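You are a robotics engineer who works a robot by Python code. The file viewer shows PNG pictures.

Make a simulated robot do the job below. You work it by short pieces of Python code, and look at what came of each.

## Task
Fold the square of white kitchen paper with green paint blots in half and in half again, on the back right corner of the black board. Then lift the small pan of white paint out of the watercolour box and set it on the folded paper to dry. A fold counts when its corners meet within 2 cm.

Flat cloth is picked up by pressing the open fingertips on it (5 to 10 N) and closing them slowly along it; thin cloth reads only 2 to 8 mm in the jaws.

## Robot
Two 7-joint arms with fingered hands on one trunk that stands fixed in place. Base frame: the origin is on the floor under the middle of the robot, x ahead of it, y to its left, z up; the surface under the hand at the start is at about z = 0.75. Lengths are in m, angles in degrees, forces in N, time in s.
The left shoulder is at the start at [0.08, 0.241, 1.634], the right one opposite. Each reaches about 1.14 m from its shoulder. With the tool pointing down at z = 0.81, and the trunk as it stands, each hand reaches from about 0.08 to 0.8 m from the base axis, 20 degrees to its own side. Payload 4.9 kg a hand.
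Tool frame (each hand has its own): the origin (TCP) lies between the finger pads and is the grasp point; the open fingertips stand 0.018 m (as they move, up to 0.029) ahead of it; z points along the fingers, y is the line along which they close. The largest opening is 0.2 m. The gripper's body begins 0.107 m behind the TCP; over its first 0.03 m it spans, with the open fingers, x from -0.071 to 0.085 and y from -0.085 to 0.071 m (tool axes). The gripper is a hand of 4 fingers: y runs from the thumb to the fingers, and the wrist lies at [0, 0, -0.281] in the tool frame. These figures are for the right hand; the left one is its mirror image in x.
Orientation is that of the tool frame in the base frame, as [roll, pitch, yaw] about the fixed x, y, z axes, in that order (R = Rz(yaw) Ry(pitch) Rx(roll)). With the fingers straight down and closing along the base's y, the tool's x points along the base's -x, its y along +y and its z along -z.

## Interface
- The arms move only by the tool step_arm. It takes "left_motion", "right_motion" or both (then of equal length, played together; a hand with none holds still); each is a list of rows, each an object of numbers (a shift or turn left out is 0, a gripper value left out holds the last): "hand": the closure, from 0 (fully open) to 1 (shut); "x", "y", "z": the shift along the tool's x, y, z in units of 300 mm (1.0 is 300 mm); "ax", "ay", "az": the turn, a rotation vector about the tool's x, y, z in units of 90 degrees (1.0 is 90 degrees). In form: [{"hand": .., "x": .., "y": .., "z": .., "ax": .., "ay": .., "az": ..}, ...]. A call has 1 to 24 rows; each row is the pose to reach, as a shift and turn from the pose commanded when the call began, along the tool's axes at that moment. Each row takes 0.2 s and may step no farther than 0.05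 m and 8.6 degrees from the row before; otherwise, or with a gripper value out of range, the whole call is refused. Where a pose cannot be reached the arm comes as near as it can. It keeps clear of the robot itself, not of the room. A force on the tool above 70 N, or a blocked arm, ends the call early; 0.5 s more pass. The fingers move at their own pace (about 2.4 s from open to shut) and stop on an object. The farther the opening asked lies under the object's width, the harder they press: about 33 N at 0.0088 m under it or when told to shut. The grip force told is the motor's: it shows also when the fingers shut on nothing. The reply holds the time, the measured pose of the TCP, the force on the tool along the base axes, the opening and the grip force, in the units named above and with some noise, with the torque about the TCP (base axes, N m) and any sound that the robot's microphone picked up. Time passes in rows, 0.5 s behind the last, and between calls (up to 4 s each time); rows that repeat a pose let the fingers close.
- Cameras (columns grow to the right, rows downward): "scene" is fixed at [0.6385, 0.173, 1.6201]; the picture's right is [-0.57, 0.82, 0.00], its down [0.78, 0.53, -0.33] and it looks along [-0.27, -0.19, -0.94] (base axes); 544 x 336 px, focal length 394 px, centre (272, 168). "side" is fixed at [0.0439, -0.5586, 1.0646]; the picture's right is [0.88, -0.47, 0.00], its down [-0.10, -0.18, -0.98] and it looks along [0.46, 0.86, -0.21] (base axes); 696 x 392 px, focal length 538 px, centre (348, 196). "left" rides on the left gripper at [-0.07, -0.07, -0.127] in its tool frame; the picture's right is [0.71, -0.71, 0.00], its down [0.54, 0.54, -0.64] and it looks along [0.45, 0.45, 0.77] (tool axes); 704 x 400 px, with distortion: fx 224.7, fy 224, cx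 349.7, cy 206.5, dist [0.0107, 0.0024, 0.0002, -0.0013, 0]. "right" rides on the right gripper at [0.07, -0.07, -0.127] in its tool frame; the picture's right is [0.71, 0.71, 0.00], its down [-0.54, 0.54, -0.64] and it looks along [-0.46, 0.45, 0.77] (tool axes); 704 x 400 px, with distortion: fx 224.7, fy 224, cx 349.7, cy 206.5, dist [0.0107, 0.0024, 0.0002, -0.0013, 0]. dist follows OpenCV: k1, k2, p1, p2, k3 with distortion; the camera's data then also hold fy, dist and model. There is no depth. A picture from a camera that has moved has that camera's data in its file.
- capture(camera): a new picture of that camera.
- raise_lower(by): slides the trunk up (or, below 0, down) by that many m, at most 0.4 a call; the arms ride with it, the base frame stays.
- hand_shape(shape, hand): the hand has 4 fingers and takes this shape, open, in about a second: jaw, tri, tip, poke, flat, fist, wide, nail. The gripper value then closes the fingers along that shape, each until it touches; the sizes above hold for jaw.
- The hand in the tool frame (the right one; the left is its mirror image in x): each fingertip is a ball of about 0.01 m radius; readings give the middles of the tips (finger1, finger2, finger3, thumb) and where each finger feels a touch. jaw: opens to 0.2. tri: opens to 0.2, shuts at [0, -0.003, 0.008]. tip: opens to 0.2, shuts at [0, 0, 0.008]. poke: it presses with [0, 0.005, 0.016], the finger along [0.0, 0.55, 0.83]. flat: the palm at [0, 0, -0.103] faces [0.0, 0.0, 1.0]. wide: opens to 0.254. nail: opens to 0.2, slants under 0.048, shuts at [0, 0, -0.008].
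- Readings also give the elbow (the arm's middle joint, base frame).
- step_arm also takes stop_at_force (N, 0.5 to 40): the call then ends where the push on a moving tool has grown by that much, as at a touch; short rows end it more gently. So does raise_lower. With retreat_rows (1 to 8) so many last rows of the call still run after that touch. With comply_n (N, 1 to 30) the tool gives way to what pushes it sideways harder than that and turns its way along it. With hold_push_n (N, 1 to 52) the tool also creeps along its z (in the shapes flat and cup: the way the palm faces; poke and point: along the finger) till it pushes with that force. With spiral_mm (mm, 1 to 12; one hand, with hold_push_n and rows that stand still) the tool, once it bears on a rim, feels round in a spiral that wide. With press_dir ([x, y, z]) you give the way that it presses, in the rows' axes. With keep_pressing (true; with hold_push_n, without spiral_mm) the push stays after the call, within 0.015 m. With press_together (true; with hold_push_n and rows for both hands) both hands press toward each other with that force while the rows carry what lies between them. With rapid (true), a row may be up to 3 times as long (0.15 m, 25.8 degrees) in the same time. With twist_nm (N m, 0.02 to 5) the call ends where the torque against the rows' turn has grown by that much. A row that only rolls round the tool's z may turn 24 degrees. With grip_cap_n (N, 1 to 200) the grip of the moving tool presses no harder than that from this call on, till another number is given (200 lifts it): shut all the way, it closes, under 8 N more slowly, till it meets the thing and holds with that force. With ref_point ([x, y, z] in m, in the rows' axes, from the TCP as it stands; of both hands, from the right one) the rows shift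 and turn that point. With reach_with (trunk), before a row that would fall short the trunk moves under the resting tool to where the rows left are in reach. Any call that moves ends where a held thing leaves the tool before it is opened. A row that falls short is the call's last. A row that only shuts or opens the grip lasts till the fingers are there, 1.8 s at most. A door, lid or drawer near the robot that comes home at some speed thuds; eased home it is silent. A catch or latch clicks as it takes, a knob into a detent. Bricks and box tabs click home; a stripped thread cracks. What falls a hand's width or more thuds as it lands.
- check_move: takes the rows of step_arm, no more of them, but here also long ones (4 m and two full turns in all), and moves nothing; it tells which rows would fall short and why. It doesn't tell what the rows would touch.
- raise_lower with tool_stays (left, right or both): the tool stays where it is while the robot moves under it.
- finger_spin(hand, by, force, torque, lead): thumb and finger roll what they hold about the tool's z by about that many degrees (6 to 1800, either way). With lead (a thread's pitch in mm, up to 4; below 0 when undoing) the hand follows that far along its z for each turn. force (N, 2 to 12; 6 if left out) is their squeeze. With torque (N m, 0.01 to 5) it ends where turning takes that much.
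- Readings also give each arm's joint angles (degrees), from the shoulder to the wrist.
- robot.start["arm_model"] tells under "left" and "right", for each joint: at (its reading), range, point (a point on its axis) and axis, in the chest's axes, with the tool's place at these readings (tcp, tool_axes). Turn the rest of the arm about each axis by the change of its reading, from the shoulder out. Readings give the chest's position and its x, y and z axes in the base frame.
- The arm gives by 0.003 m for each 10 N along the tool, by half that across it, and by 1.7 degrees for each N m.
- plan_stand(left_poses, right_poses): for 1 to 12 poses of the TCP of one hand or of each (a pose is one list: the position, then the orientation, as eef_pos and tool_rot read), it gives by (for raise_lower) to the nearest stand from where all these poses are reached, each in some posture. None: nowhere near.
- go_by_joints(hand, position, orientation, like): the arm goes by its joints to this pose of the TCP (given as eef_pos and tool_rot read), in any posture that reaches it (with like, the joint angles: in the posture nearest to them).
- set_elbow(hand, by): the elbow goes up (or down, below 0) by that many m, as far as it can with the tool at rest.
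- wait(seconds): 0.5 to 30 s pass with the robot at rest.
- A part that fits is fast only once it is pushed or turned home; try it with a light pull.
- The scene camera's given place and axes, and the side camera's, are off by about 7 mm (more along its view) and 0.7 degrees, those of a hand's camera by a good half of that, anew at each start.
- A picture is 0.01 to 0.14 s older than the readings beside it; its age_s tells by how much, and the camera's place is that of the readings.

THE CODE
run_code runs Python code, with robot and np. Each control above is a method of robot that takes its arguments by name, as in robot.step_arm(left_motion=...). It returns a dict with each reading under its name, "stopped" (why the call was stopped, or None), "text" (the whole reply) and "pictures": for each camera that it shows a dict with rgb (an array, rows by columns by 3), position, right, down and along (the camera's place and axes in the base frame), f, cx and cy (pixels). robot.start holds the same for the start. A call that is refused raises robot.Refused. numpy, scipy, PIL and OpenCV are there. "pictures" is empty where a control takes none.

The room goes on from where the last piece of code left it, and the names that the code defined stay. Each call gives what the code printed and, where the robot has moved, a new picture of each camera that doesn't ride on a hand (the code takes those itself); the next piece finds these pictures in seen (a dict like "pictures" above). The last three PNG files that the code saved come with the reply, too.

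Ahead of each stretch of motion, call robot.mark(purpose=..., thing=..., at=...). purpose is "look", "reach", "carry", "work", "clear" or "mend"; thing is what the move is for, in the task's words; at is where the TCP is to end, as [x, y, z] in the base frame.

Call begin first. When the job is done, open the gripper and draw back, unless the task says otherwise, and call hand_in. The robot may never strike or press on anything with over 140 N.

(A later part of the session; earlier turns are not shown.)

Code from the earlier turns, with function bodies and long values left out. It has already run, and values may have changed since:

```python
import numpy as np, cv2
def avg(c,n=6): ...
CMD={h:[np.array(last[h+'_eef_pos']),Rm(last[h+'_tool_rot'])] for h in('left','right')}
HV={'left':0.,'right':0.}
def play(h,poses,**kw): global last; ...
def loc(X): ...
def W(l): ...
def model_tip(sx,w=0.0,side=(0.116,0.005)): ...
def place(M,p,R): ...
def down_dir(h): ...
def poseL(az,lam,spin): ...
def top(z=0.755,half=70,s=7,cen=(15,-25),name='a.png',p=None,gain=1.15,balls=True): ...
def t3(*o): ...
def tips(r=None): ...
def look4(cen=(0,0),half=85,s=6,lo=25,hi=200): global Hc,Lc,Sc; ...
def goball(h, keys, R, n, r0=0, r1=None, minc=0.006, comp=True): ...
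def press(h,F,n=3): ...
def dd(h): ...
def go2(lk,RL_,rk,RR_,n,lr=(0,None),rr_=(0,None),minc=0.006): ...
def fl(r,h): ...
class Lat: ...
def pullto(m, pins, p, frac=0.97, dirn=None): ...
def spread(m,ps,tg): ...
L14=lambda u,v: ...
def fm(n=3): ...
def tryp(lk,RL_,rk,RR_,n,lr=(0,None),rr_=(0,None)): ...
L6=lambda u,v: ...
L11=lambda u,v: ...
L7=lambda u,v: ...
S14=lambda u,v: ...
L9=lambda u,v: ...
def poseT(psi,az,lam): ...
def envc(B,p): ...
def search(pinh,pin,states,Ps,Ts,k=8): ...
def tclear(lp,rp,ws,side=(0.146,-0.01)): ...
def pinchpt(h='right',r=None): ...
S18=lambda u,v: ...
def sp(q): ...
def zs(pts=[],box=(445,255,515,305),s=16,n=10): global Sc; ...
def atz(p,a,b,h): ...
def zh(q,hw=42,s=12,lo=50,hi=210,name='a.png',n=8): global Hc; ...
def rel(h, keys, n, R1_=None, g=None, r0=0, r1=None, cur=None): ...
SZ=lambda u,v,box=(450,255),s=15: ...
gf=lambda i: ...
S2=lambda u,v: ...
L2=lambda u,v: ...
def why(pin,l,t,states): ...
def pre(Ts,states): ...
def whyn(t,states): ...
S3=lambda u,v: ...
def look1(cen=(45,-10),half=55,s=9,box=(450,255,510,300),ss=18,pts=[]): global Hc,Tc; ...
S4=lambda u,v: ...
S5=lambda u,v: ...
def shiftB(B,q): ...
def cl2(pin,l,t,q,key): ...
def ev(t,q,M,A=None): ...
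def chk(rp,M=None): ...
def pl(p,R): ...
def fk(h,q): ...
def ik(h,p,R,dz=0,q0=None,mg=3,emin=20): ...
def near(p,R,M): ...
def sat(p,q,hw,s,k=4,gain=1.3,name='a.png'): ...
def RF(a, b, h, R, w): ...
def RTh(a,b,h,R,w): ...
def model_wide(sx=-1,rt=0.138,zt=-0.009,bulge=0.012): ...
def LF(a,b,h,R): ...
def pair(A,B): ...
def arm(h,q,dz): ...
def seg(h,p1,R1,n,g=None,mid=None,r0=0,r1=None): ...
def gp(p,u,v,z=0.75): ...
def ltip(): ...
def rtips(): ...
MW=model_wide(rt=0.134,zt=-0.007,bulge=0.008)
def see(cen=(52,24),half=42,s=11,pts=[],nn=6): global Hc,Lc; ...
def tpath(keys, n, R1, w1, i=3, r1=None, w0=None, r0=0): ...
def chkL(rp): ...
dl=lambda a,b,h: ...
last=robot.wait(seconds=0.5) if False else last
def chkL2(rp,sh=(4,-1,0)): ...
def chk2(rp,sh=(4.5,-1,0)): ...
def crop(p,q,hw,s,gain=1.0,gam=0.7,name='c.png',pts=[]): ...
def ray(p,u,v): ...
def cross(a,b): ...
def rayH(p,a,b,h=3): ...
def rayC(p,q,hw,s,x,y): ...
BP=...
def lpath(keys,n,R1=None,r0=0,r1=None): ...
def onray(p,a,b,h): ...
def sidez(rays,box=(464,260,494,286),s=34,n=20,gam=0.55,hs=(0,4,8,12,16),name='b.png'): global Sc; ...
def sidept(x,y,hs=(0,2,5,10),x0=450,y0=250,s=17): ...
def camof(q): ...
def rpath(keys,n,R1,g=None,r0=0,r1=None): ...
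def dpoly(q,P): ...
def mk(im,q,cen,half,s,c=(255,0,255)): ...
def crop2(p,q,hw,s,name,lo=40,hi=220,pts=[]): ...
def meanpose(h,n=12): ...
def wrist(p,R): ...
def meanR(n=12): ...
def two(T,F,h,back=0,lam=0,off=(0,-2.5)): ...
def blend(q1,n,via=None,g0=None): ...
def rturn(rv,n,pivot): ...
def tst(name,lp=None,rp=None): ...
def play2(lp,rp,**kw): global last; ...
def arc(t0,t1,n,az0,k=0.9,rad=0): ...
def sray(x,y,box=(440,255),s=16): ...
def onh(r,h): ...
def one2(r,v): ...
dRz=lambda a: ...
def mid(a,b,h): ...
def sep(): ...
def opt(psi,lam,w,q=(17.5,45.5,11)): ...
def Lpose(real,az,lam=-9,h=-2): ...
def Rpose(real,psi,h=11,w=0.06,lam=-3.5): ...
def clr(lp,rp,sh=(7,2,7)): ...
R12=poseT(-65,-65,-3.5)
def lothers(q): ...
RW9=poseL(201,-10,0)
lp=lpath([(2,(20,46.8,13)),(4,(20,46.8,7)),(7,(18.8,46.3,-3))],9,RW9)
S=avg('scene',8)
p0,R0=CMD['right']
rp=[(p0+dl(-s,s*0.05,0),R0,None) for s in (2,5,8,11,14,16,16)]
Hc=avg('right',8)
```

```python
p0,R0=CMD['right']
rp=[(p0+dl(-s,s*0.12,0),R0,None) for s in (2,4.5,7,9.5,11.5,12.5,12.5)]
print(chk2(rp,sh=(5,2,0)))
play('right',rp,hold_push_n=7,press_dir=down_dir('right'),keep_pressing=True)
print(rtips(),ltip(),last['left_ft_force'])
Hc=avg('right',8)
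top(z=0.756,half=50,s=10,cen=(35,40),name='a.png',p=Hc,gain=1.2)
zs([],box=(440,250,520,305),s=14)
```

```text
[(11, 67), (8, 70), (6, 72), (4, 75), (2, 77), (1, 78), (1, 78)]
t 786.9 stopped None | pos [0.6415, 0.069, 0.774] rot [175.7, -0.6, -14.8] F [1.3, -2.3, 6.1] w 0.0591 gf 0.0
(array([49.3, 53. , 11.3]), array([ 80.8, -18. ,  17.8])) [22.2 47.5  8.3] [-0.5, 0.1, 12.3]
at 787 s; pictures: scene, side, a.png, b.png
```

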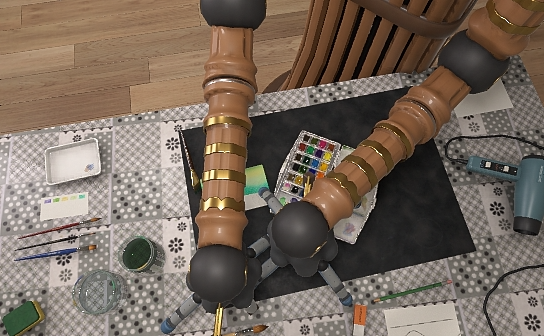

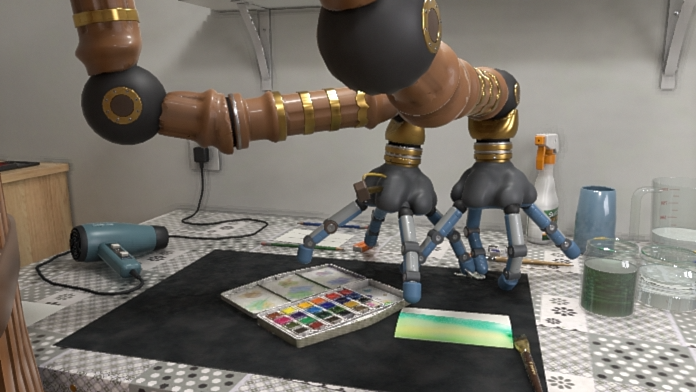

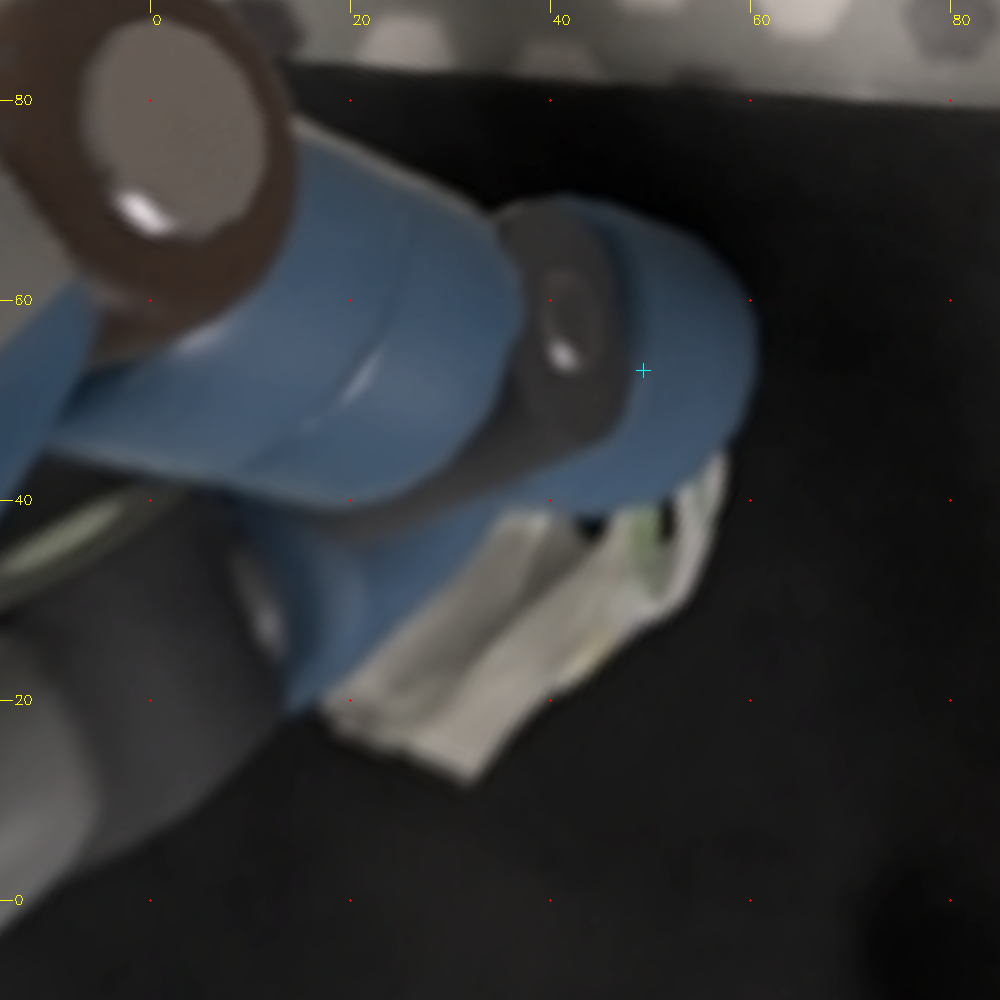

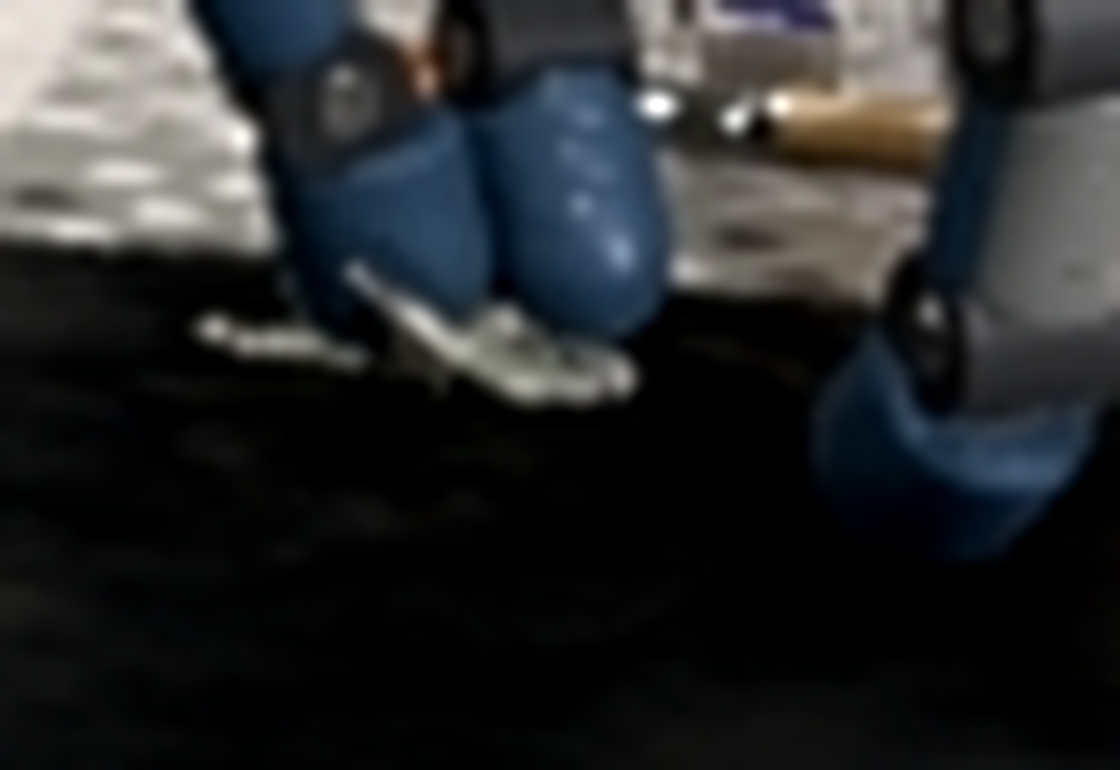

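```python
p0,R0=CMD['right']
rp=[(p0+dl(0,s,0),R0,None) for s in (0,0,0,0,1,2,3,4,4,4)]
play('right',rp,hold_push_n=17,press_dir=down_dir('right'),keep_pressing=True)
print(rtips(),ltip(),last['left_ft_force'])
p0,R0=CMD['right']
robot.mark(purpose='clear',thing='kitchen paper',at=[float(x) for x in p0+dl(12,-36,34)])
rp=[(p0+dl(0.5,-1.5,h),R12,None) for h in (1,3,6,10,15,21)]+[(p0+dl(5,-10,28),R12,None),(p0+dl(10,-24,33),R12,None),(p0+dl(12,-36,34),R12,None),(p0+dl(12,-36,34),R12,None)]
print(chk2(rp,sh=(5,2,0)))
tst('lift',rp=rp)
```

```text
t 789.1 stopped None | pos [0.6431, 0.0723, 0.7719] rot [176.4, -0.5, -14.3] F [-4.9, -3.9, 17.5] w 0.0584 gf 0.1
(array([49.7, 55.1, 10.8]), array([ 80.3, -14.2,  15.2])) [22.  47.5  9.5] [0.9, 0.0, 12.5]
[(2, 77), (3, 77), (3, 76), (3, 76), (3, 76), (3, 77), (7, 71), (10, 65), (1, 57), (1, 57)]
lift | ['every row is in reach']
at 789 s; pictures: scene, side
```

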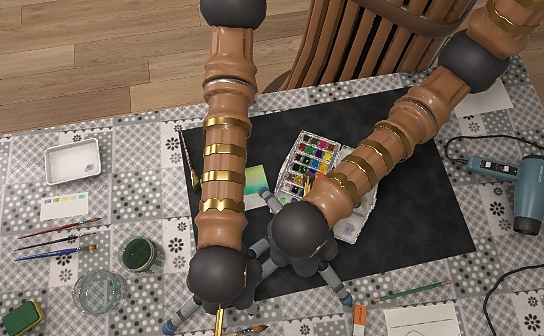

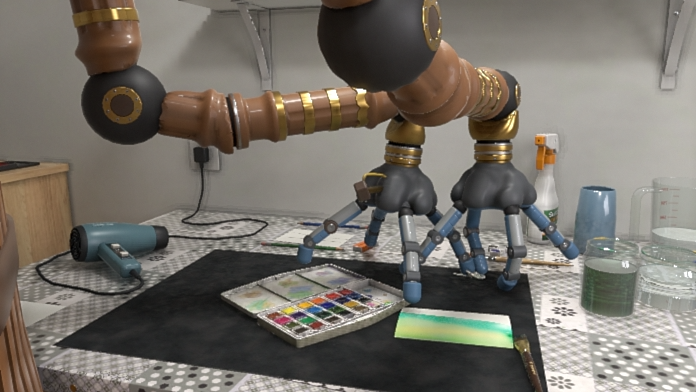

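```python
R13=poseT(-42,-42,-3.5)
rp=tpath([(1,(50,54,12)),(3,(50.5,53.5,18)),(5,(51,53,28)),(7,(57,44,37)),(10,(62,22,43))],11,R13,0.05,r0=5,r1=10)
print(chk2(rp,sh=(5,2,0)));tst('lift',rp=rp)
robot.mark(purpose='clear',thing='kitchen paper',at=[float(x) for x in rp[-1][0]])
play('right',rp)
print(rtips(),ltip(),last['left_ft_force'])
Hc=avg('right',12)
top(z=0.756,half=45,s=11,cen=(38,42),name='a.png',p=Hc,gain=1.2)
zs([],box=(440,250,520,305),s=14)
print(loc(np.array(Hc['position'])))
```

```text
[(2, 78), (3, 77), (3, 77), (3, 76), (4, 76), (5, 69), (8, 60), (9, 53), (9, 47), (11, 42), (11, 42)]
lift | ['every row is in reach']
t 791.9 stopped None | pos [0.6445, 0.0436, 0.7969] rot [175.3, 0.3, 8.2] F [0.6, 0.5, -0.4] w 0.0496 gf 0.3
(array([58.2, 23.3, 33.7]), array([108.9, -22.1,  39. ])) [25.2 48.2 10. ] [-1.4, 0.7, 13.6]
[ 73.8671 105.5021 166.1   ]
at 792 s; pictures: scene, side, a.png, b.png
```

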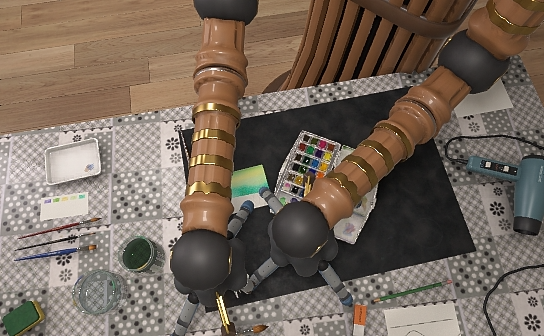

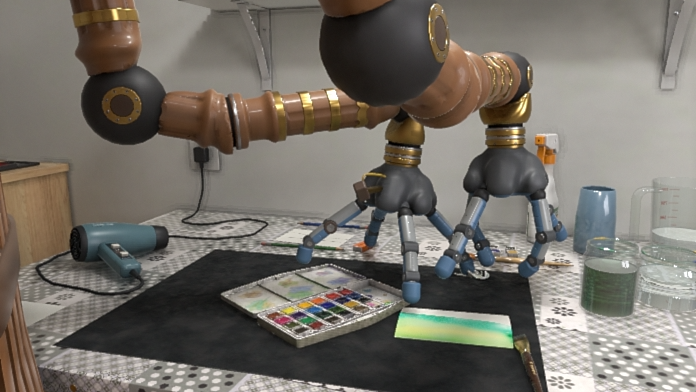

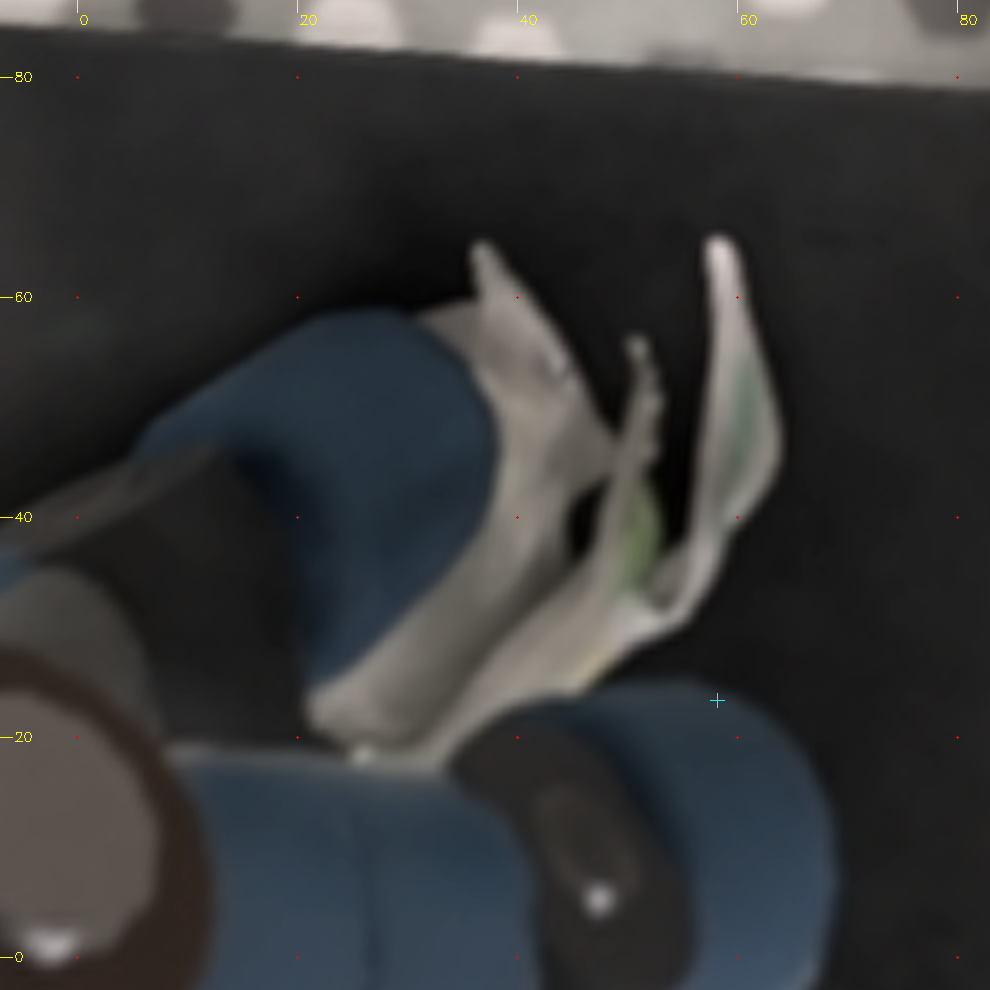

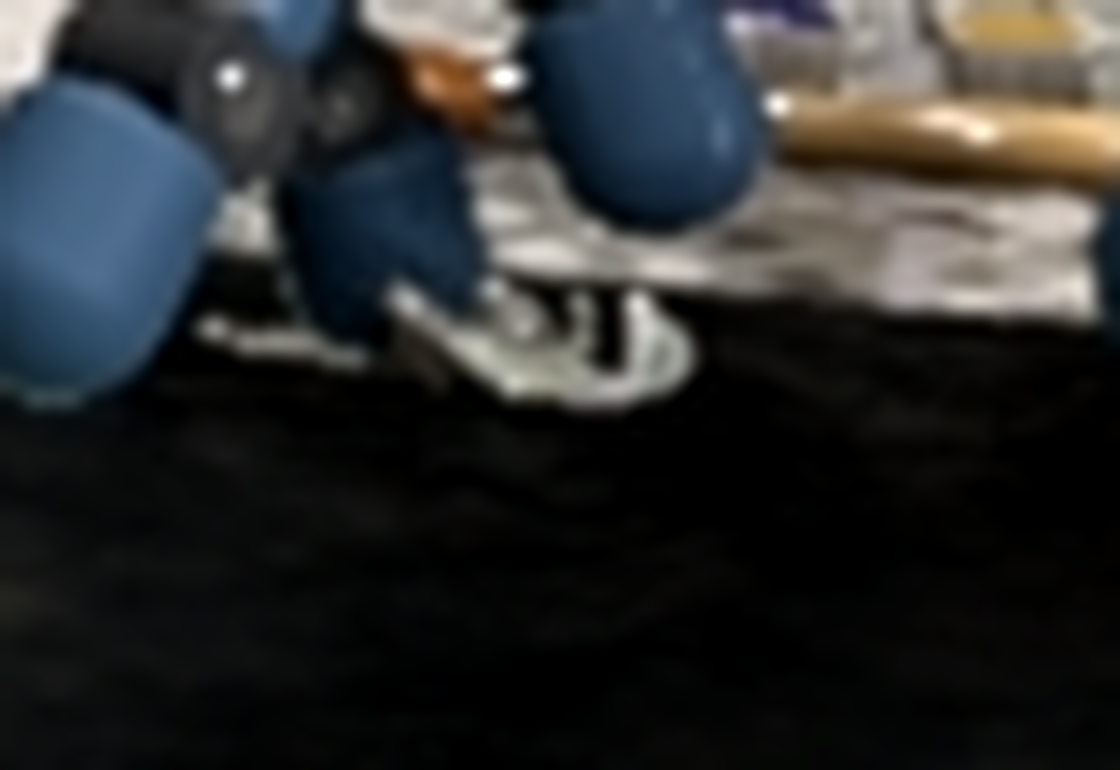

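```python
for az in (180,190,200):
    lp=Lpose((56.5,38),az,lam=-10)
    print('az',az,[(psi,clr(lp,Rpose((74,84),psi,h=28))[0],clr(lp,Rpose((70,61),psi))[0],clr(lp,Rpose((49,60.5),psi))) for psi in (-70,-55,-42,-30,-15,0)])
    print([ (x.tolist(),round(dpoly(x,BP))) for x in lothers(Lpose((56.5,38),az,lam=-10,h=8))])
```

```text
az 180 [(-70, -11, -10, (-31, 86)), (-55, 4, -6, (-27, 69)), (-42, 8, -3, (-24, 61)), (-30, 11, 0, (-21, 60)), (-15, 13, 2, (-19, 71)), (0, 15, -1, (-17, 84))]
[([-86.0, -104.0, 32.0], -18), ([53.0, 34.0, 9.0], 167), ([-85.0, 171.0, 32.0], 191), ([-219.0, 33.0, 59.0], 18)]
az 190 [(-70, -19, -9, (-29, 86)), (-55, 1, -5, (-25, 69)), (-42, 12, -1, (-22, 61)), (-30, 15, 1, (-19, 60)), (-15, 18, 3, (-16, 71)), (0, 20, 0, (-14, 84))]
[([-60.0, -126.0, 32.0], 16), ([53.0, 34.0, 9.0], 167), ([-107.0, 145.0, 32.0], 157), ([-215.0, -14.0, 59.0], -16)]
az 200 [(-70, -14, -9, (-28, 86)), (-55, -7, -4, (-24, 69)), (-42, 12, -1, (-20, 61)), (-30, 18, 2, (-17, 60)), (-15, 21, 4, (-14, 71)), (0, 24, 1, (-11, 84))]
[([-30.0, -142.0, 32.0], 49), ([53.0, 35.0, 9.0], 168), ([-124.0, 116.0, 32.0], 124), ([-203.0, -59.0, 59.0], -55)]
at 792 s; pictures: none, as the robot has not moved
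```

```python
TH=np.array([0,-0.0392,0.0083])
def Rpose(real,psi,h=11,w=0.06,lam=-3.5):
    R=poseT(psi,psi,lam);o=TH+np.array([0,-(w-0.06)/2,0]);return (W((real[0],real[1]-2.5,h))-R@o,R,1-w/0.2)
def who(lp,rp,sh=(7,2,7)):
    A=place(MW,lp[0]+dl(*sh),lp[1]);B=place(model_tip(1,0.2*(1-rp[2]),(0.146,-0.012)),rp[0],rp[1])
    D=np.linalg.norm(A[:,None,:3]-B[None,:,:3],axis=2)-A[:,None,3]-B[None,:,3];i,j=np.unravel_index(D.argmin(),D.shape)
    return round(D.min()*1000),loc(A[i,:3]).round(),A[i,3],loc(B[j,:3]).round(),B[j,3]
lp=Lpose((56.5,38),200,lam=-10)
print(who(lp,Rpose((49,60.5),-30)))
for w in (0.1,0.13,0.16):
    print(w,[(psi,clr(lp,Rpose((70,61),psi,w=w)),clr(lp,Rpose((49,60.5),psi,w=w))) for psi in (-30,-15,0,15,30)])
print(who(lp,Rpose((49,60.5),0,w=0.13)))
```

```text
(-15, array([-25.,   6., 301.]), np.float64(0.058), array([ 67.,  47., 306.]), np.float64(0.058))
0.1 [(-30, (5, 14), (-2, 24)), (-15, (4, 38), (0, 44)), (0, (0, 39), (0, 60)), (15, (-4, 3), (0, 23)), (30, (-8, -14), (-3, 2))]
0.13 [(-30, (5, -8), (0, 0)), (-15, (4, 30), (0, 29)), (0, (0, 24), (0, 45)), (15, (-4, -10), (0, 9)), (30, (-8, -14), (-3, -5))]
0.16 [(-30, (5, -19), (0, -19)), (-15, (4, 28), (0, 23)), (0, (0, 9), (0, 30)), (15, (-4, -14), (0, -5)), (30, (-8, -6), (-3, -5))]
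(0, array([54., 34.,  9.]), np.float64(0.0125), array([49., 58., 10.]), np.float64(0.0115))
at 792 s; pictures: none, as the robot has not moved
```

```python
for az in (185,192,200):
    for w in (0.11,0.135):
        lp=Lpose((56.5,38),az,lam=-9,h=8);a=Rpose((74,84),-15,h=28,w=w);b=Rpose((49,60.5),-15,w=w)
        print(az,w,clr(lp,b,sh=(5,2,0)),wrist(*lp[:2]),wrist(*b[:2]),[ (x.tolist(),round(dpoly(x,BP))) for x in lothers(lp)][0])
        tst('x',[lp,lp],[a,b])
print(loc(np.array(last['right_elbow'])),loc(np.array(last['left_elbow'])))
```

```text
185 0.11 (-1, 39) [-42.  25. 298.] [ 94.  46. 304.] ([-73.0, -116.0, 29.0], -1)
x | ['every row is in reach']
185 0.135 (-1, 28) [-42.  25. 298.] [106.  43. 304.] ([-73.0, -116.0, 29.0], -1)
x | ['every row is in reach']
192 0.11 (-1, 39) [-41.  14. 298.] [ 94.  46. 304.] ([-54.0, -130.0, 29.0], 23)
x | ['every row is in reach']
192 0.135 (-1, 28) [-41.  14. 298.] [106.  43. 304.] ([-54.0, -130.0, 29.0], 23)
x | ['every row is in reach']
200 0.11 (0, 39) [-37.   2. 298.] [ 94.  46. 304.] ([-31.0, -142.0, 29.0], 48)
x | ['every row is in reach']
200 0.135 (0, 28) [-37.   2. 298.] [106.  43. 304.] ([-31.0, -142.0, 29.0], 48)
x | ['every row is in reach']
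[ -64.3722 -376.8245  352.3   ] [-442.1353 -186.0163  297.1   ]
at 792 s; pictures: scene, side
```

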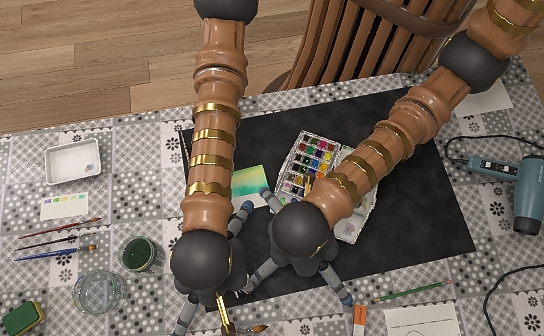

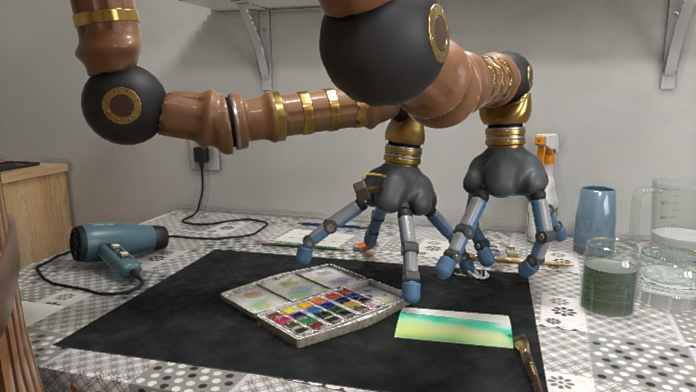

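```python
RW10=poseL(194,-9.5,0);R14=poseT(-18,-18,-3.0)
rp=tpath([(7,(84,21,38))],10,R14,0.05,r1=7)
lp=lpath([(2,(18.8,46.3,4)),(4,(19.5,46.6,12)),(6,(20,46.6,24)),(10,(27,38,34))],10,RW10,r0=5,r1=10)
print([clr(a,b,sh=(5,2,0)) for a,b in zip(lp,rp)]);tst('x',lp,rp)
robot.mark(purpose='reach',thing='kitchen paper',at=[float(x) for x in lp[-1][0]])
play2(lp,rp)
print(rtips(),ltip())
Hc=avg('right',12);HB2=Hc
top(z=0.756,half=45,s=11,cen=(38,42),name='a.png',p=Hc,gain=1.2)
zs([],box=(440,250,520,305),s=14)
print(loc(np.array(Hc['position'])))
```

```text
[(17, 37), (19, 33), (21, 29), (22, 25), (24, 23), (25, 23), (27, 23), (24, 23), (21, 23), (18, 23)]
x | ['every row is in reach']
t 794.3 stopped None | pos [0.5004, 0.1665, 0.7993] rot [-169.9, 0.1, 64.6] F [-1.0, -1.2, 0.3] w 0.2535 gf 0.1
t 794.3 stopped None | pos [0.6762, 0.031, 0.8013] rot [176.2, 0.9, 32.4] F [-0.1, 0.0, -0.4] w 0.0497 gf 0.0
(array([83.5, 21.2, 38.6]), array([149.1,  -0.3,  43.1])) [28.1 37.8 32.1]
[ 67.2556 101.8955 170.6   ]
at 794 s; pictures: scene, side, a.png, b.png
```

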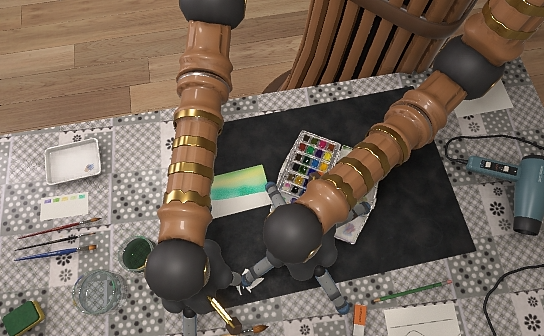

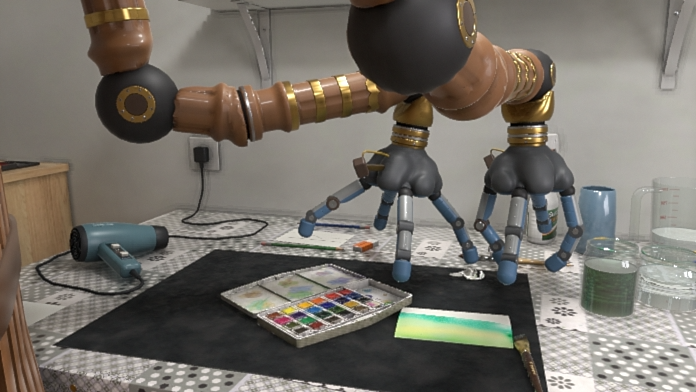

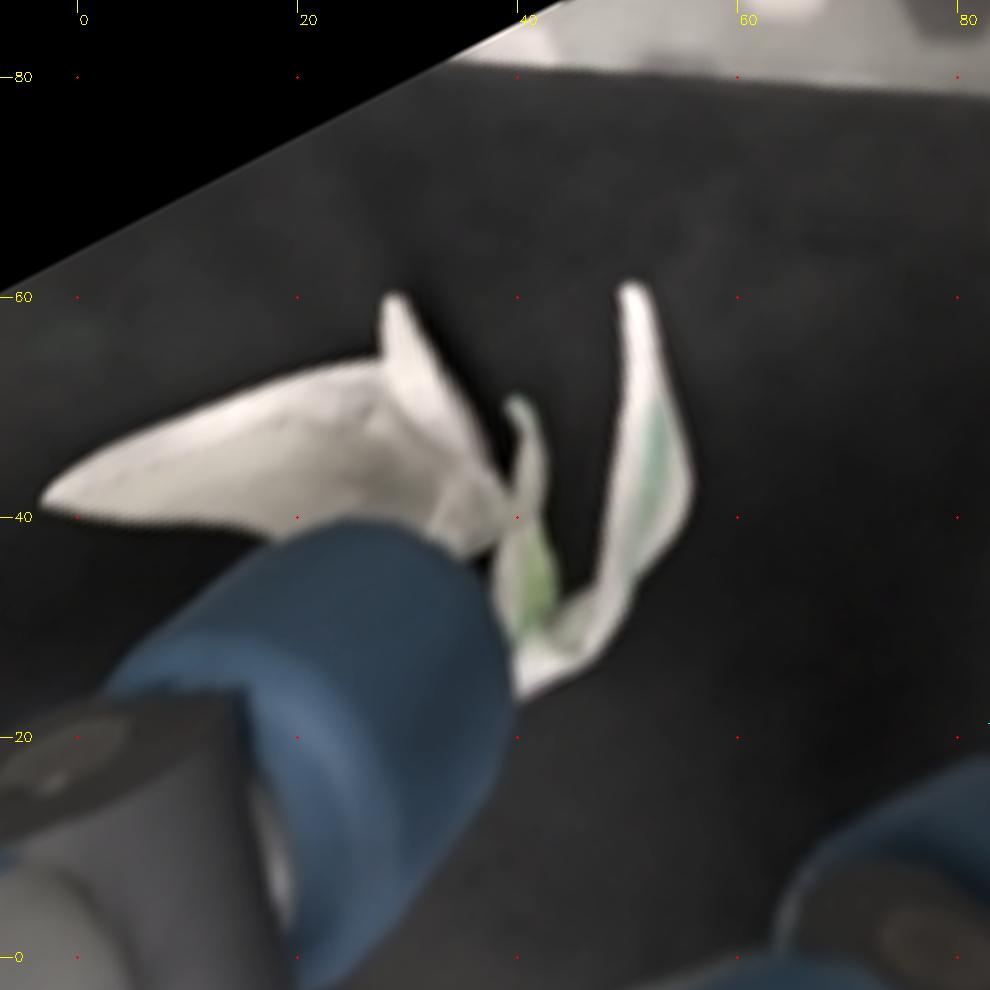

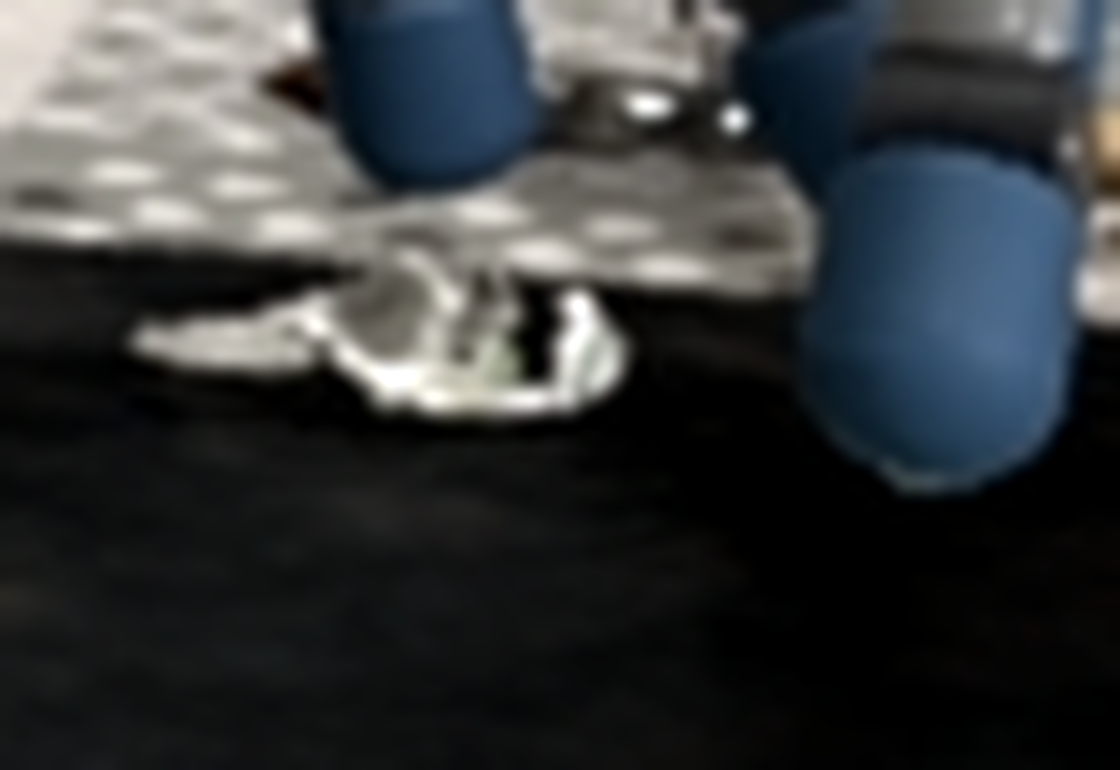

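```python
lp=lpath([(3,(38,34.5,27)),(5,(42,33.3,19)),(6,(42,33.3,18))],6,RW10)
print([clr(a,(CMD['right'][0],CMD['right'][1],HV['right']),sh=(5,2,0))[0] for a in lp])
robot.mark(purpose='reach',thing='kitchen paper',at=[float(x) for x in lp[-1][0]+dl(0,0,-18)])
play('left',lp)
print(rtips(),ltip())
Hc=avg('right',8)
top(z=0.756,half=45,s=11,cen=(38,42),name='a.png',p=Hc,gain=1.2)
zs([],box=(440,250,520,305),s=14)
def sph(p,top_e2,right_e1,h,r=11,z=4):
    c=loc(np.array(p['position']));o=[]
    for k,v in ((0,right_e1),(1,top_e2)):
        d=np.array([v-c[k],z-c[2]]);d/=np.linalg.norm(d);n=np.array([-d[1],d[0]]);o.append(v+(-r-n[1]*(h-z))/n[0])
    return np.round(o,1)
```

```text
[15, 12, 10, 9, 9, 9]
t 795.7 stopped None | pos [0.5083, 0.1531, 0.7824] rot [-169.8, 0.0, 64.6] F [0.1, 0.1, 0.1] w 0.2535 gf 0.0
(array([83.5, 21.2, 38.4]), array([149.1,  -0.3,  42.9])) [42.7 32.5 14.9]
at 796 s; pictures: scene, side, a.png, b.png
```

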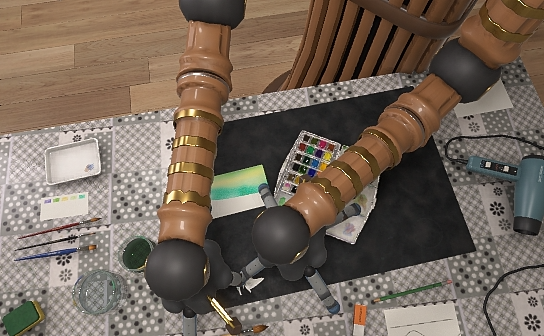

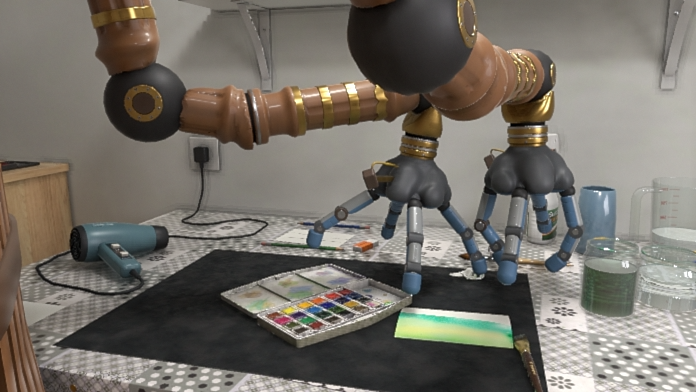

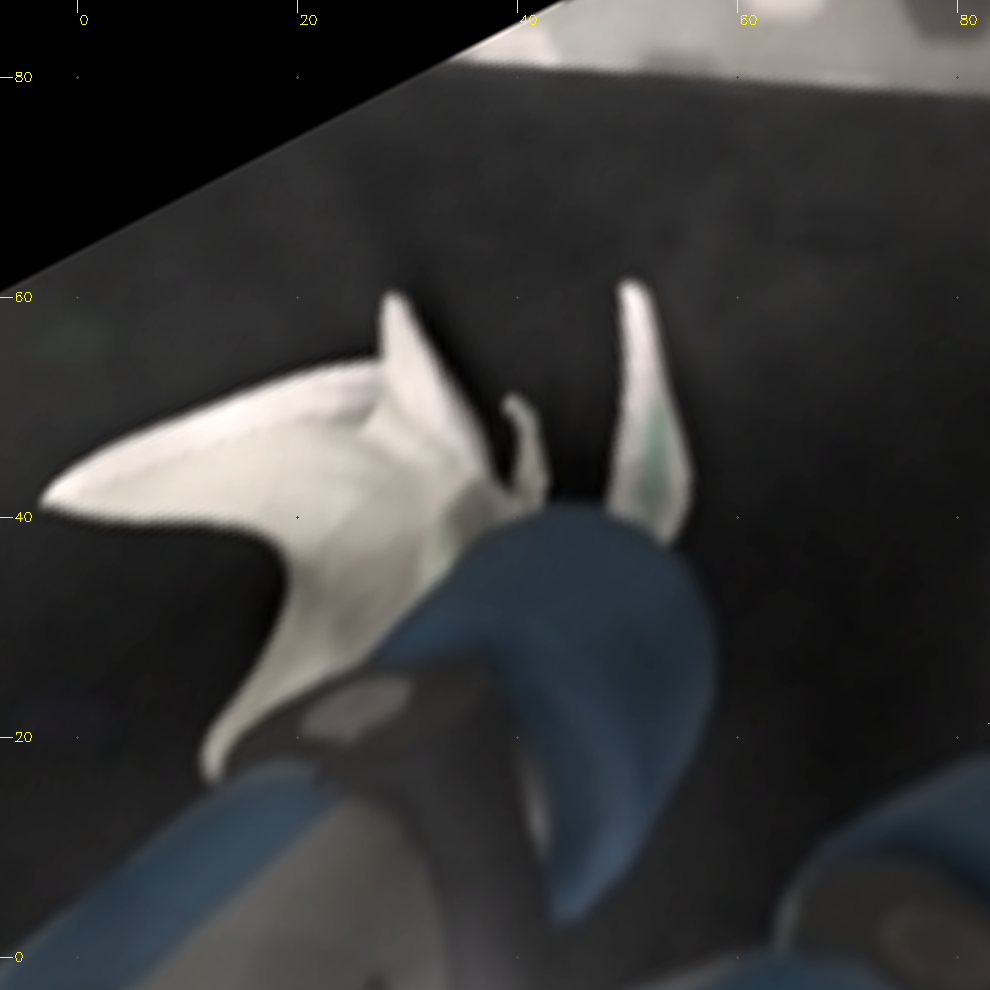

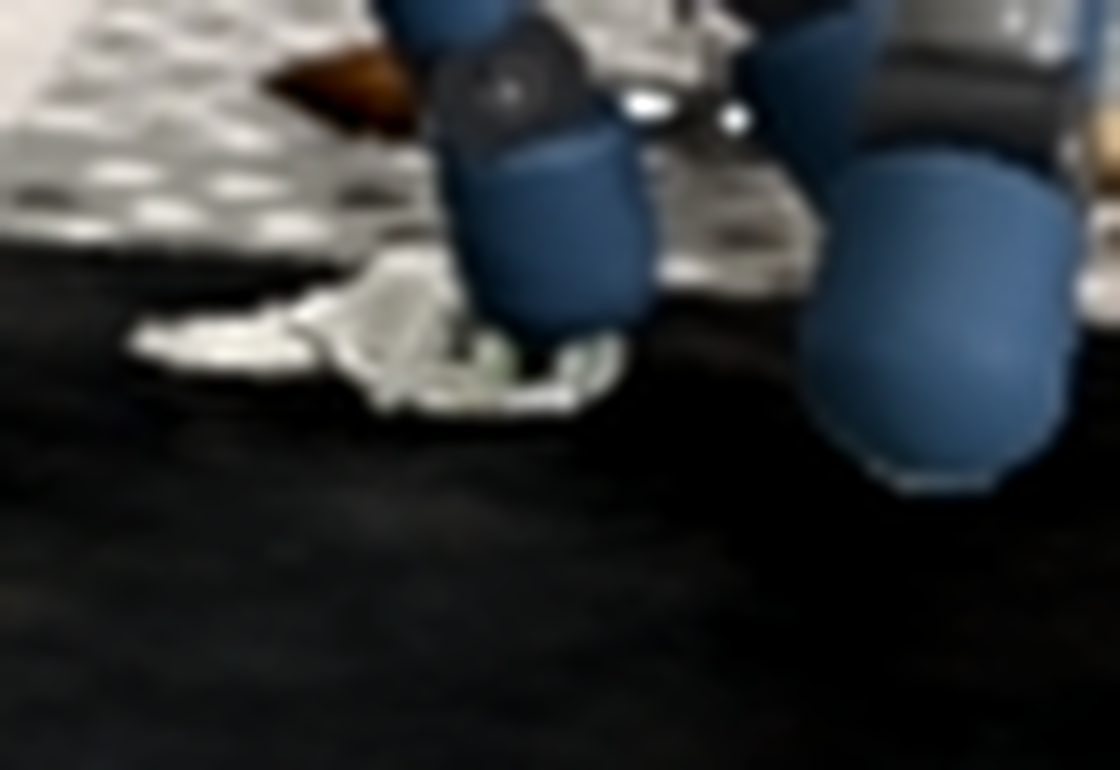

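```python
lp=lpath([(2,(43.2,33.6,12)),(3,(43.2,33.6,9)),(6,(41,33,-2.5))],8,RW10)
play('left',lp)
print(ltip())
Hc=avg('right',8)
top(z=0.756,half=45,s=11,cen=(38,42),name='a.png',p=Hc,gain=1.2)
zs([],box=(440,250,520,305),s=14)
```

```text
t 797.6 stopped None | pos [0.5106, 0.1528, 0.7682] rot [-173.1, 0.2, 64.6] F [-0.3, 0.3, 12.5] w 0.2535 gf 0.0
[46.3 33.8  9.4]
at 798 s; pictures: scene, side, a.png, b.png
```

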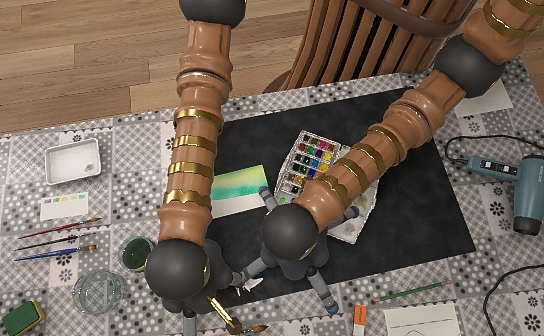

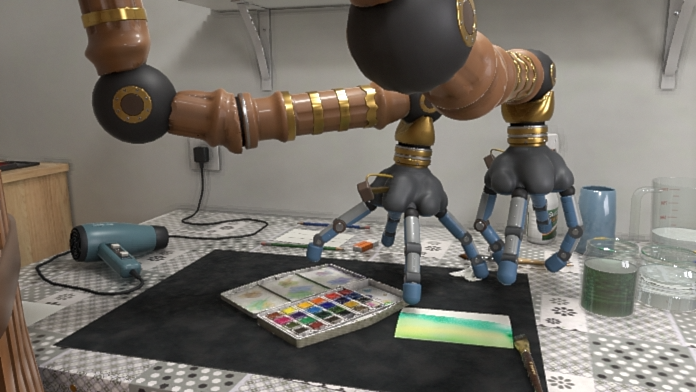

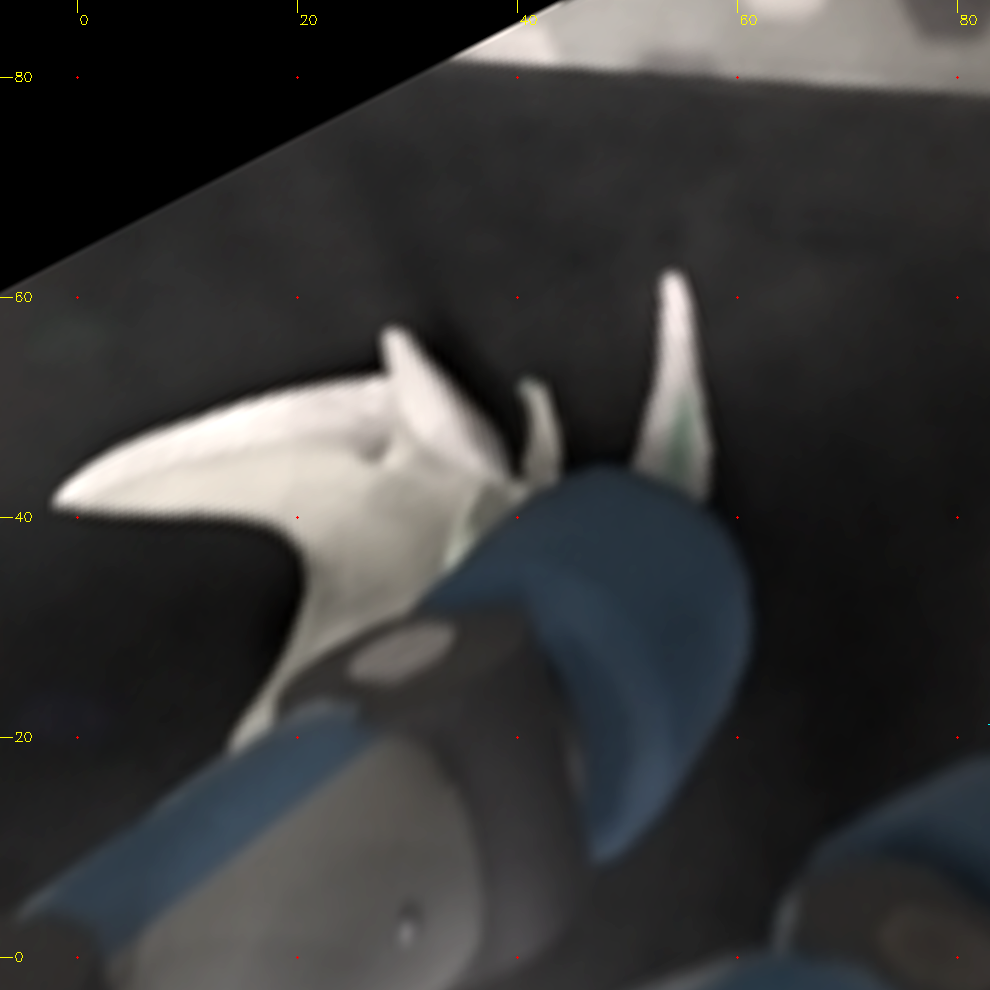

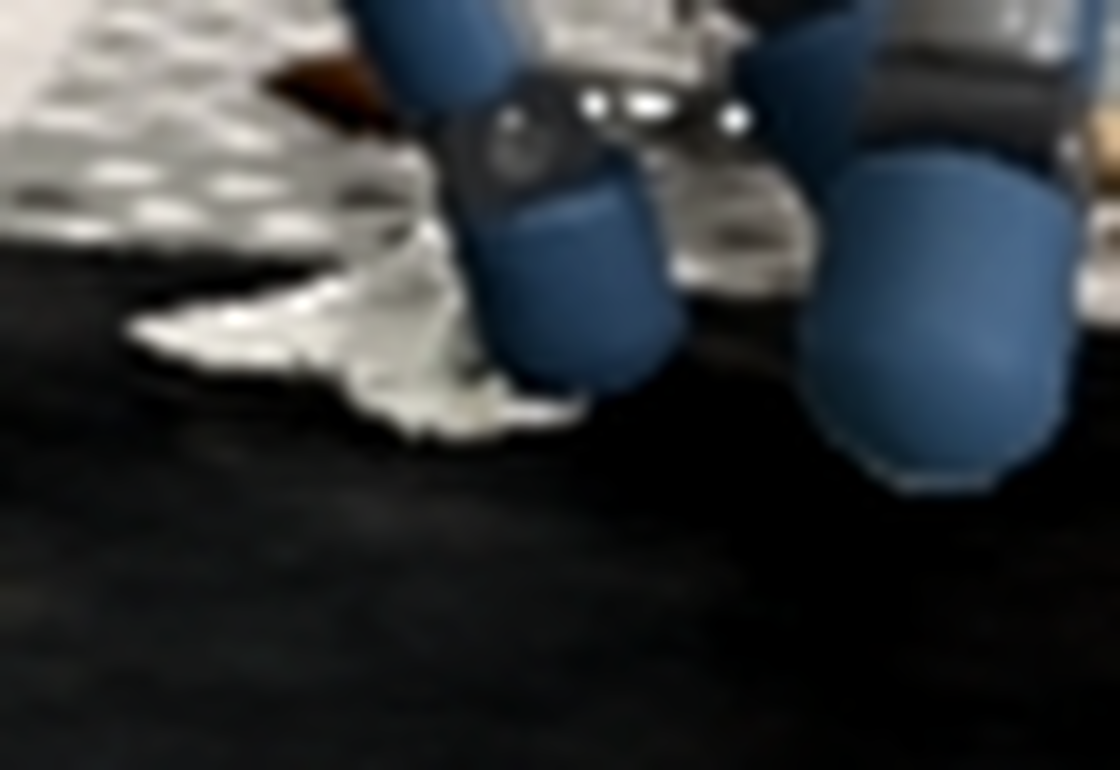

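```python
R15=poseT(-14,-14,-3.0)
rp=tpath([(4,(76,46,32)),(7,(68,56,20)),(9,(67,56,13.5))],10,R15,0.11,r0=1,r1=7)
print(chk2(rp,sh=(5,2,0)));tst('x',rp=rp)
robot.mark(purpose='reach',thing='kitchen paper',at=[float(x) for x in rp[-1][0]])
play('right',rp)
print(rtips(),ltip(),last['left_ft_force'])
Hc=avg('right',8)
top(z=0.756,half=45,s=11,cen=(38,42),name='a.png',p=Hc,gain=1.2)
zs([],box=(440,250,520,305),s=14)
print(loc(np.array(Hc['position'])))
```

```text
[(11, 30), (10, 32), (9, 31), (8, 31), (7, 32), (7, 33), (6, 34), (5, 34), (4, 34), (4, 34)]
x | ['every row is in reach']
t 799.8 stopped None | pos [0.706, 0.0444, 0.7769] rot [176.3, 0.8, 36.1] F [0.4, -0.2, -0.9] w 0.1086 gf 0.0
(array([69. , 55.6, 12.5]), array([194.4,  24.3,  20.9])) [46.2 33.4  9.4] [-0.4, -0.1, 13.4]
[ 72.1574 127.6292 146.    ]
at 800 s; pictures: scene, side, a.png, b.png
```

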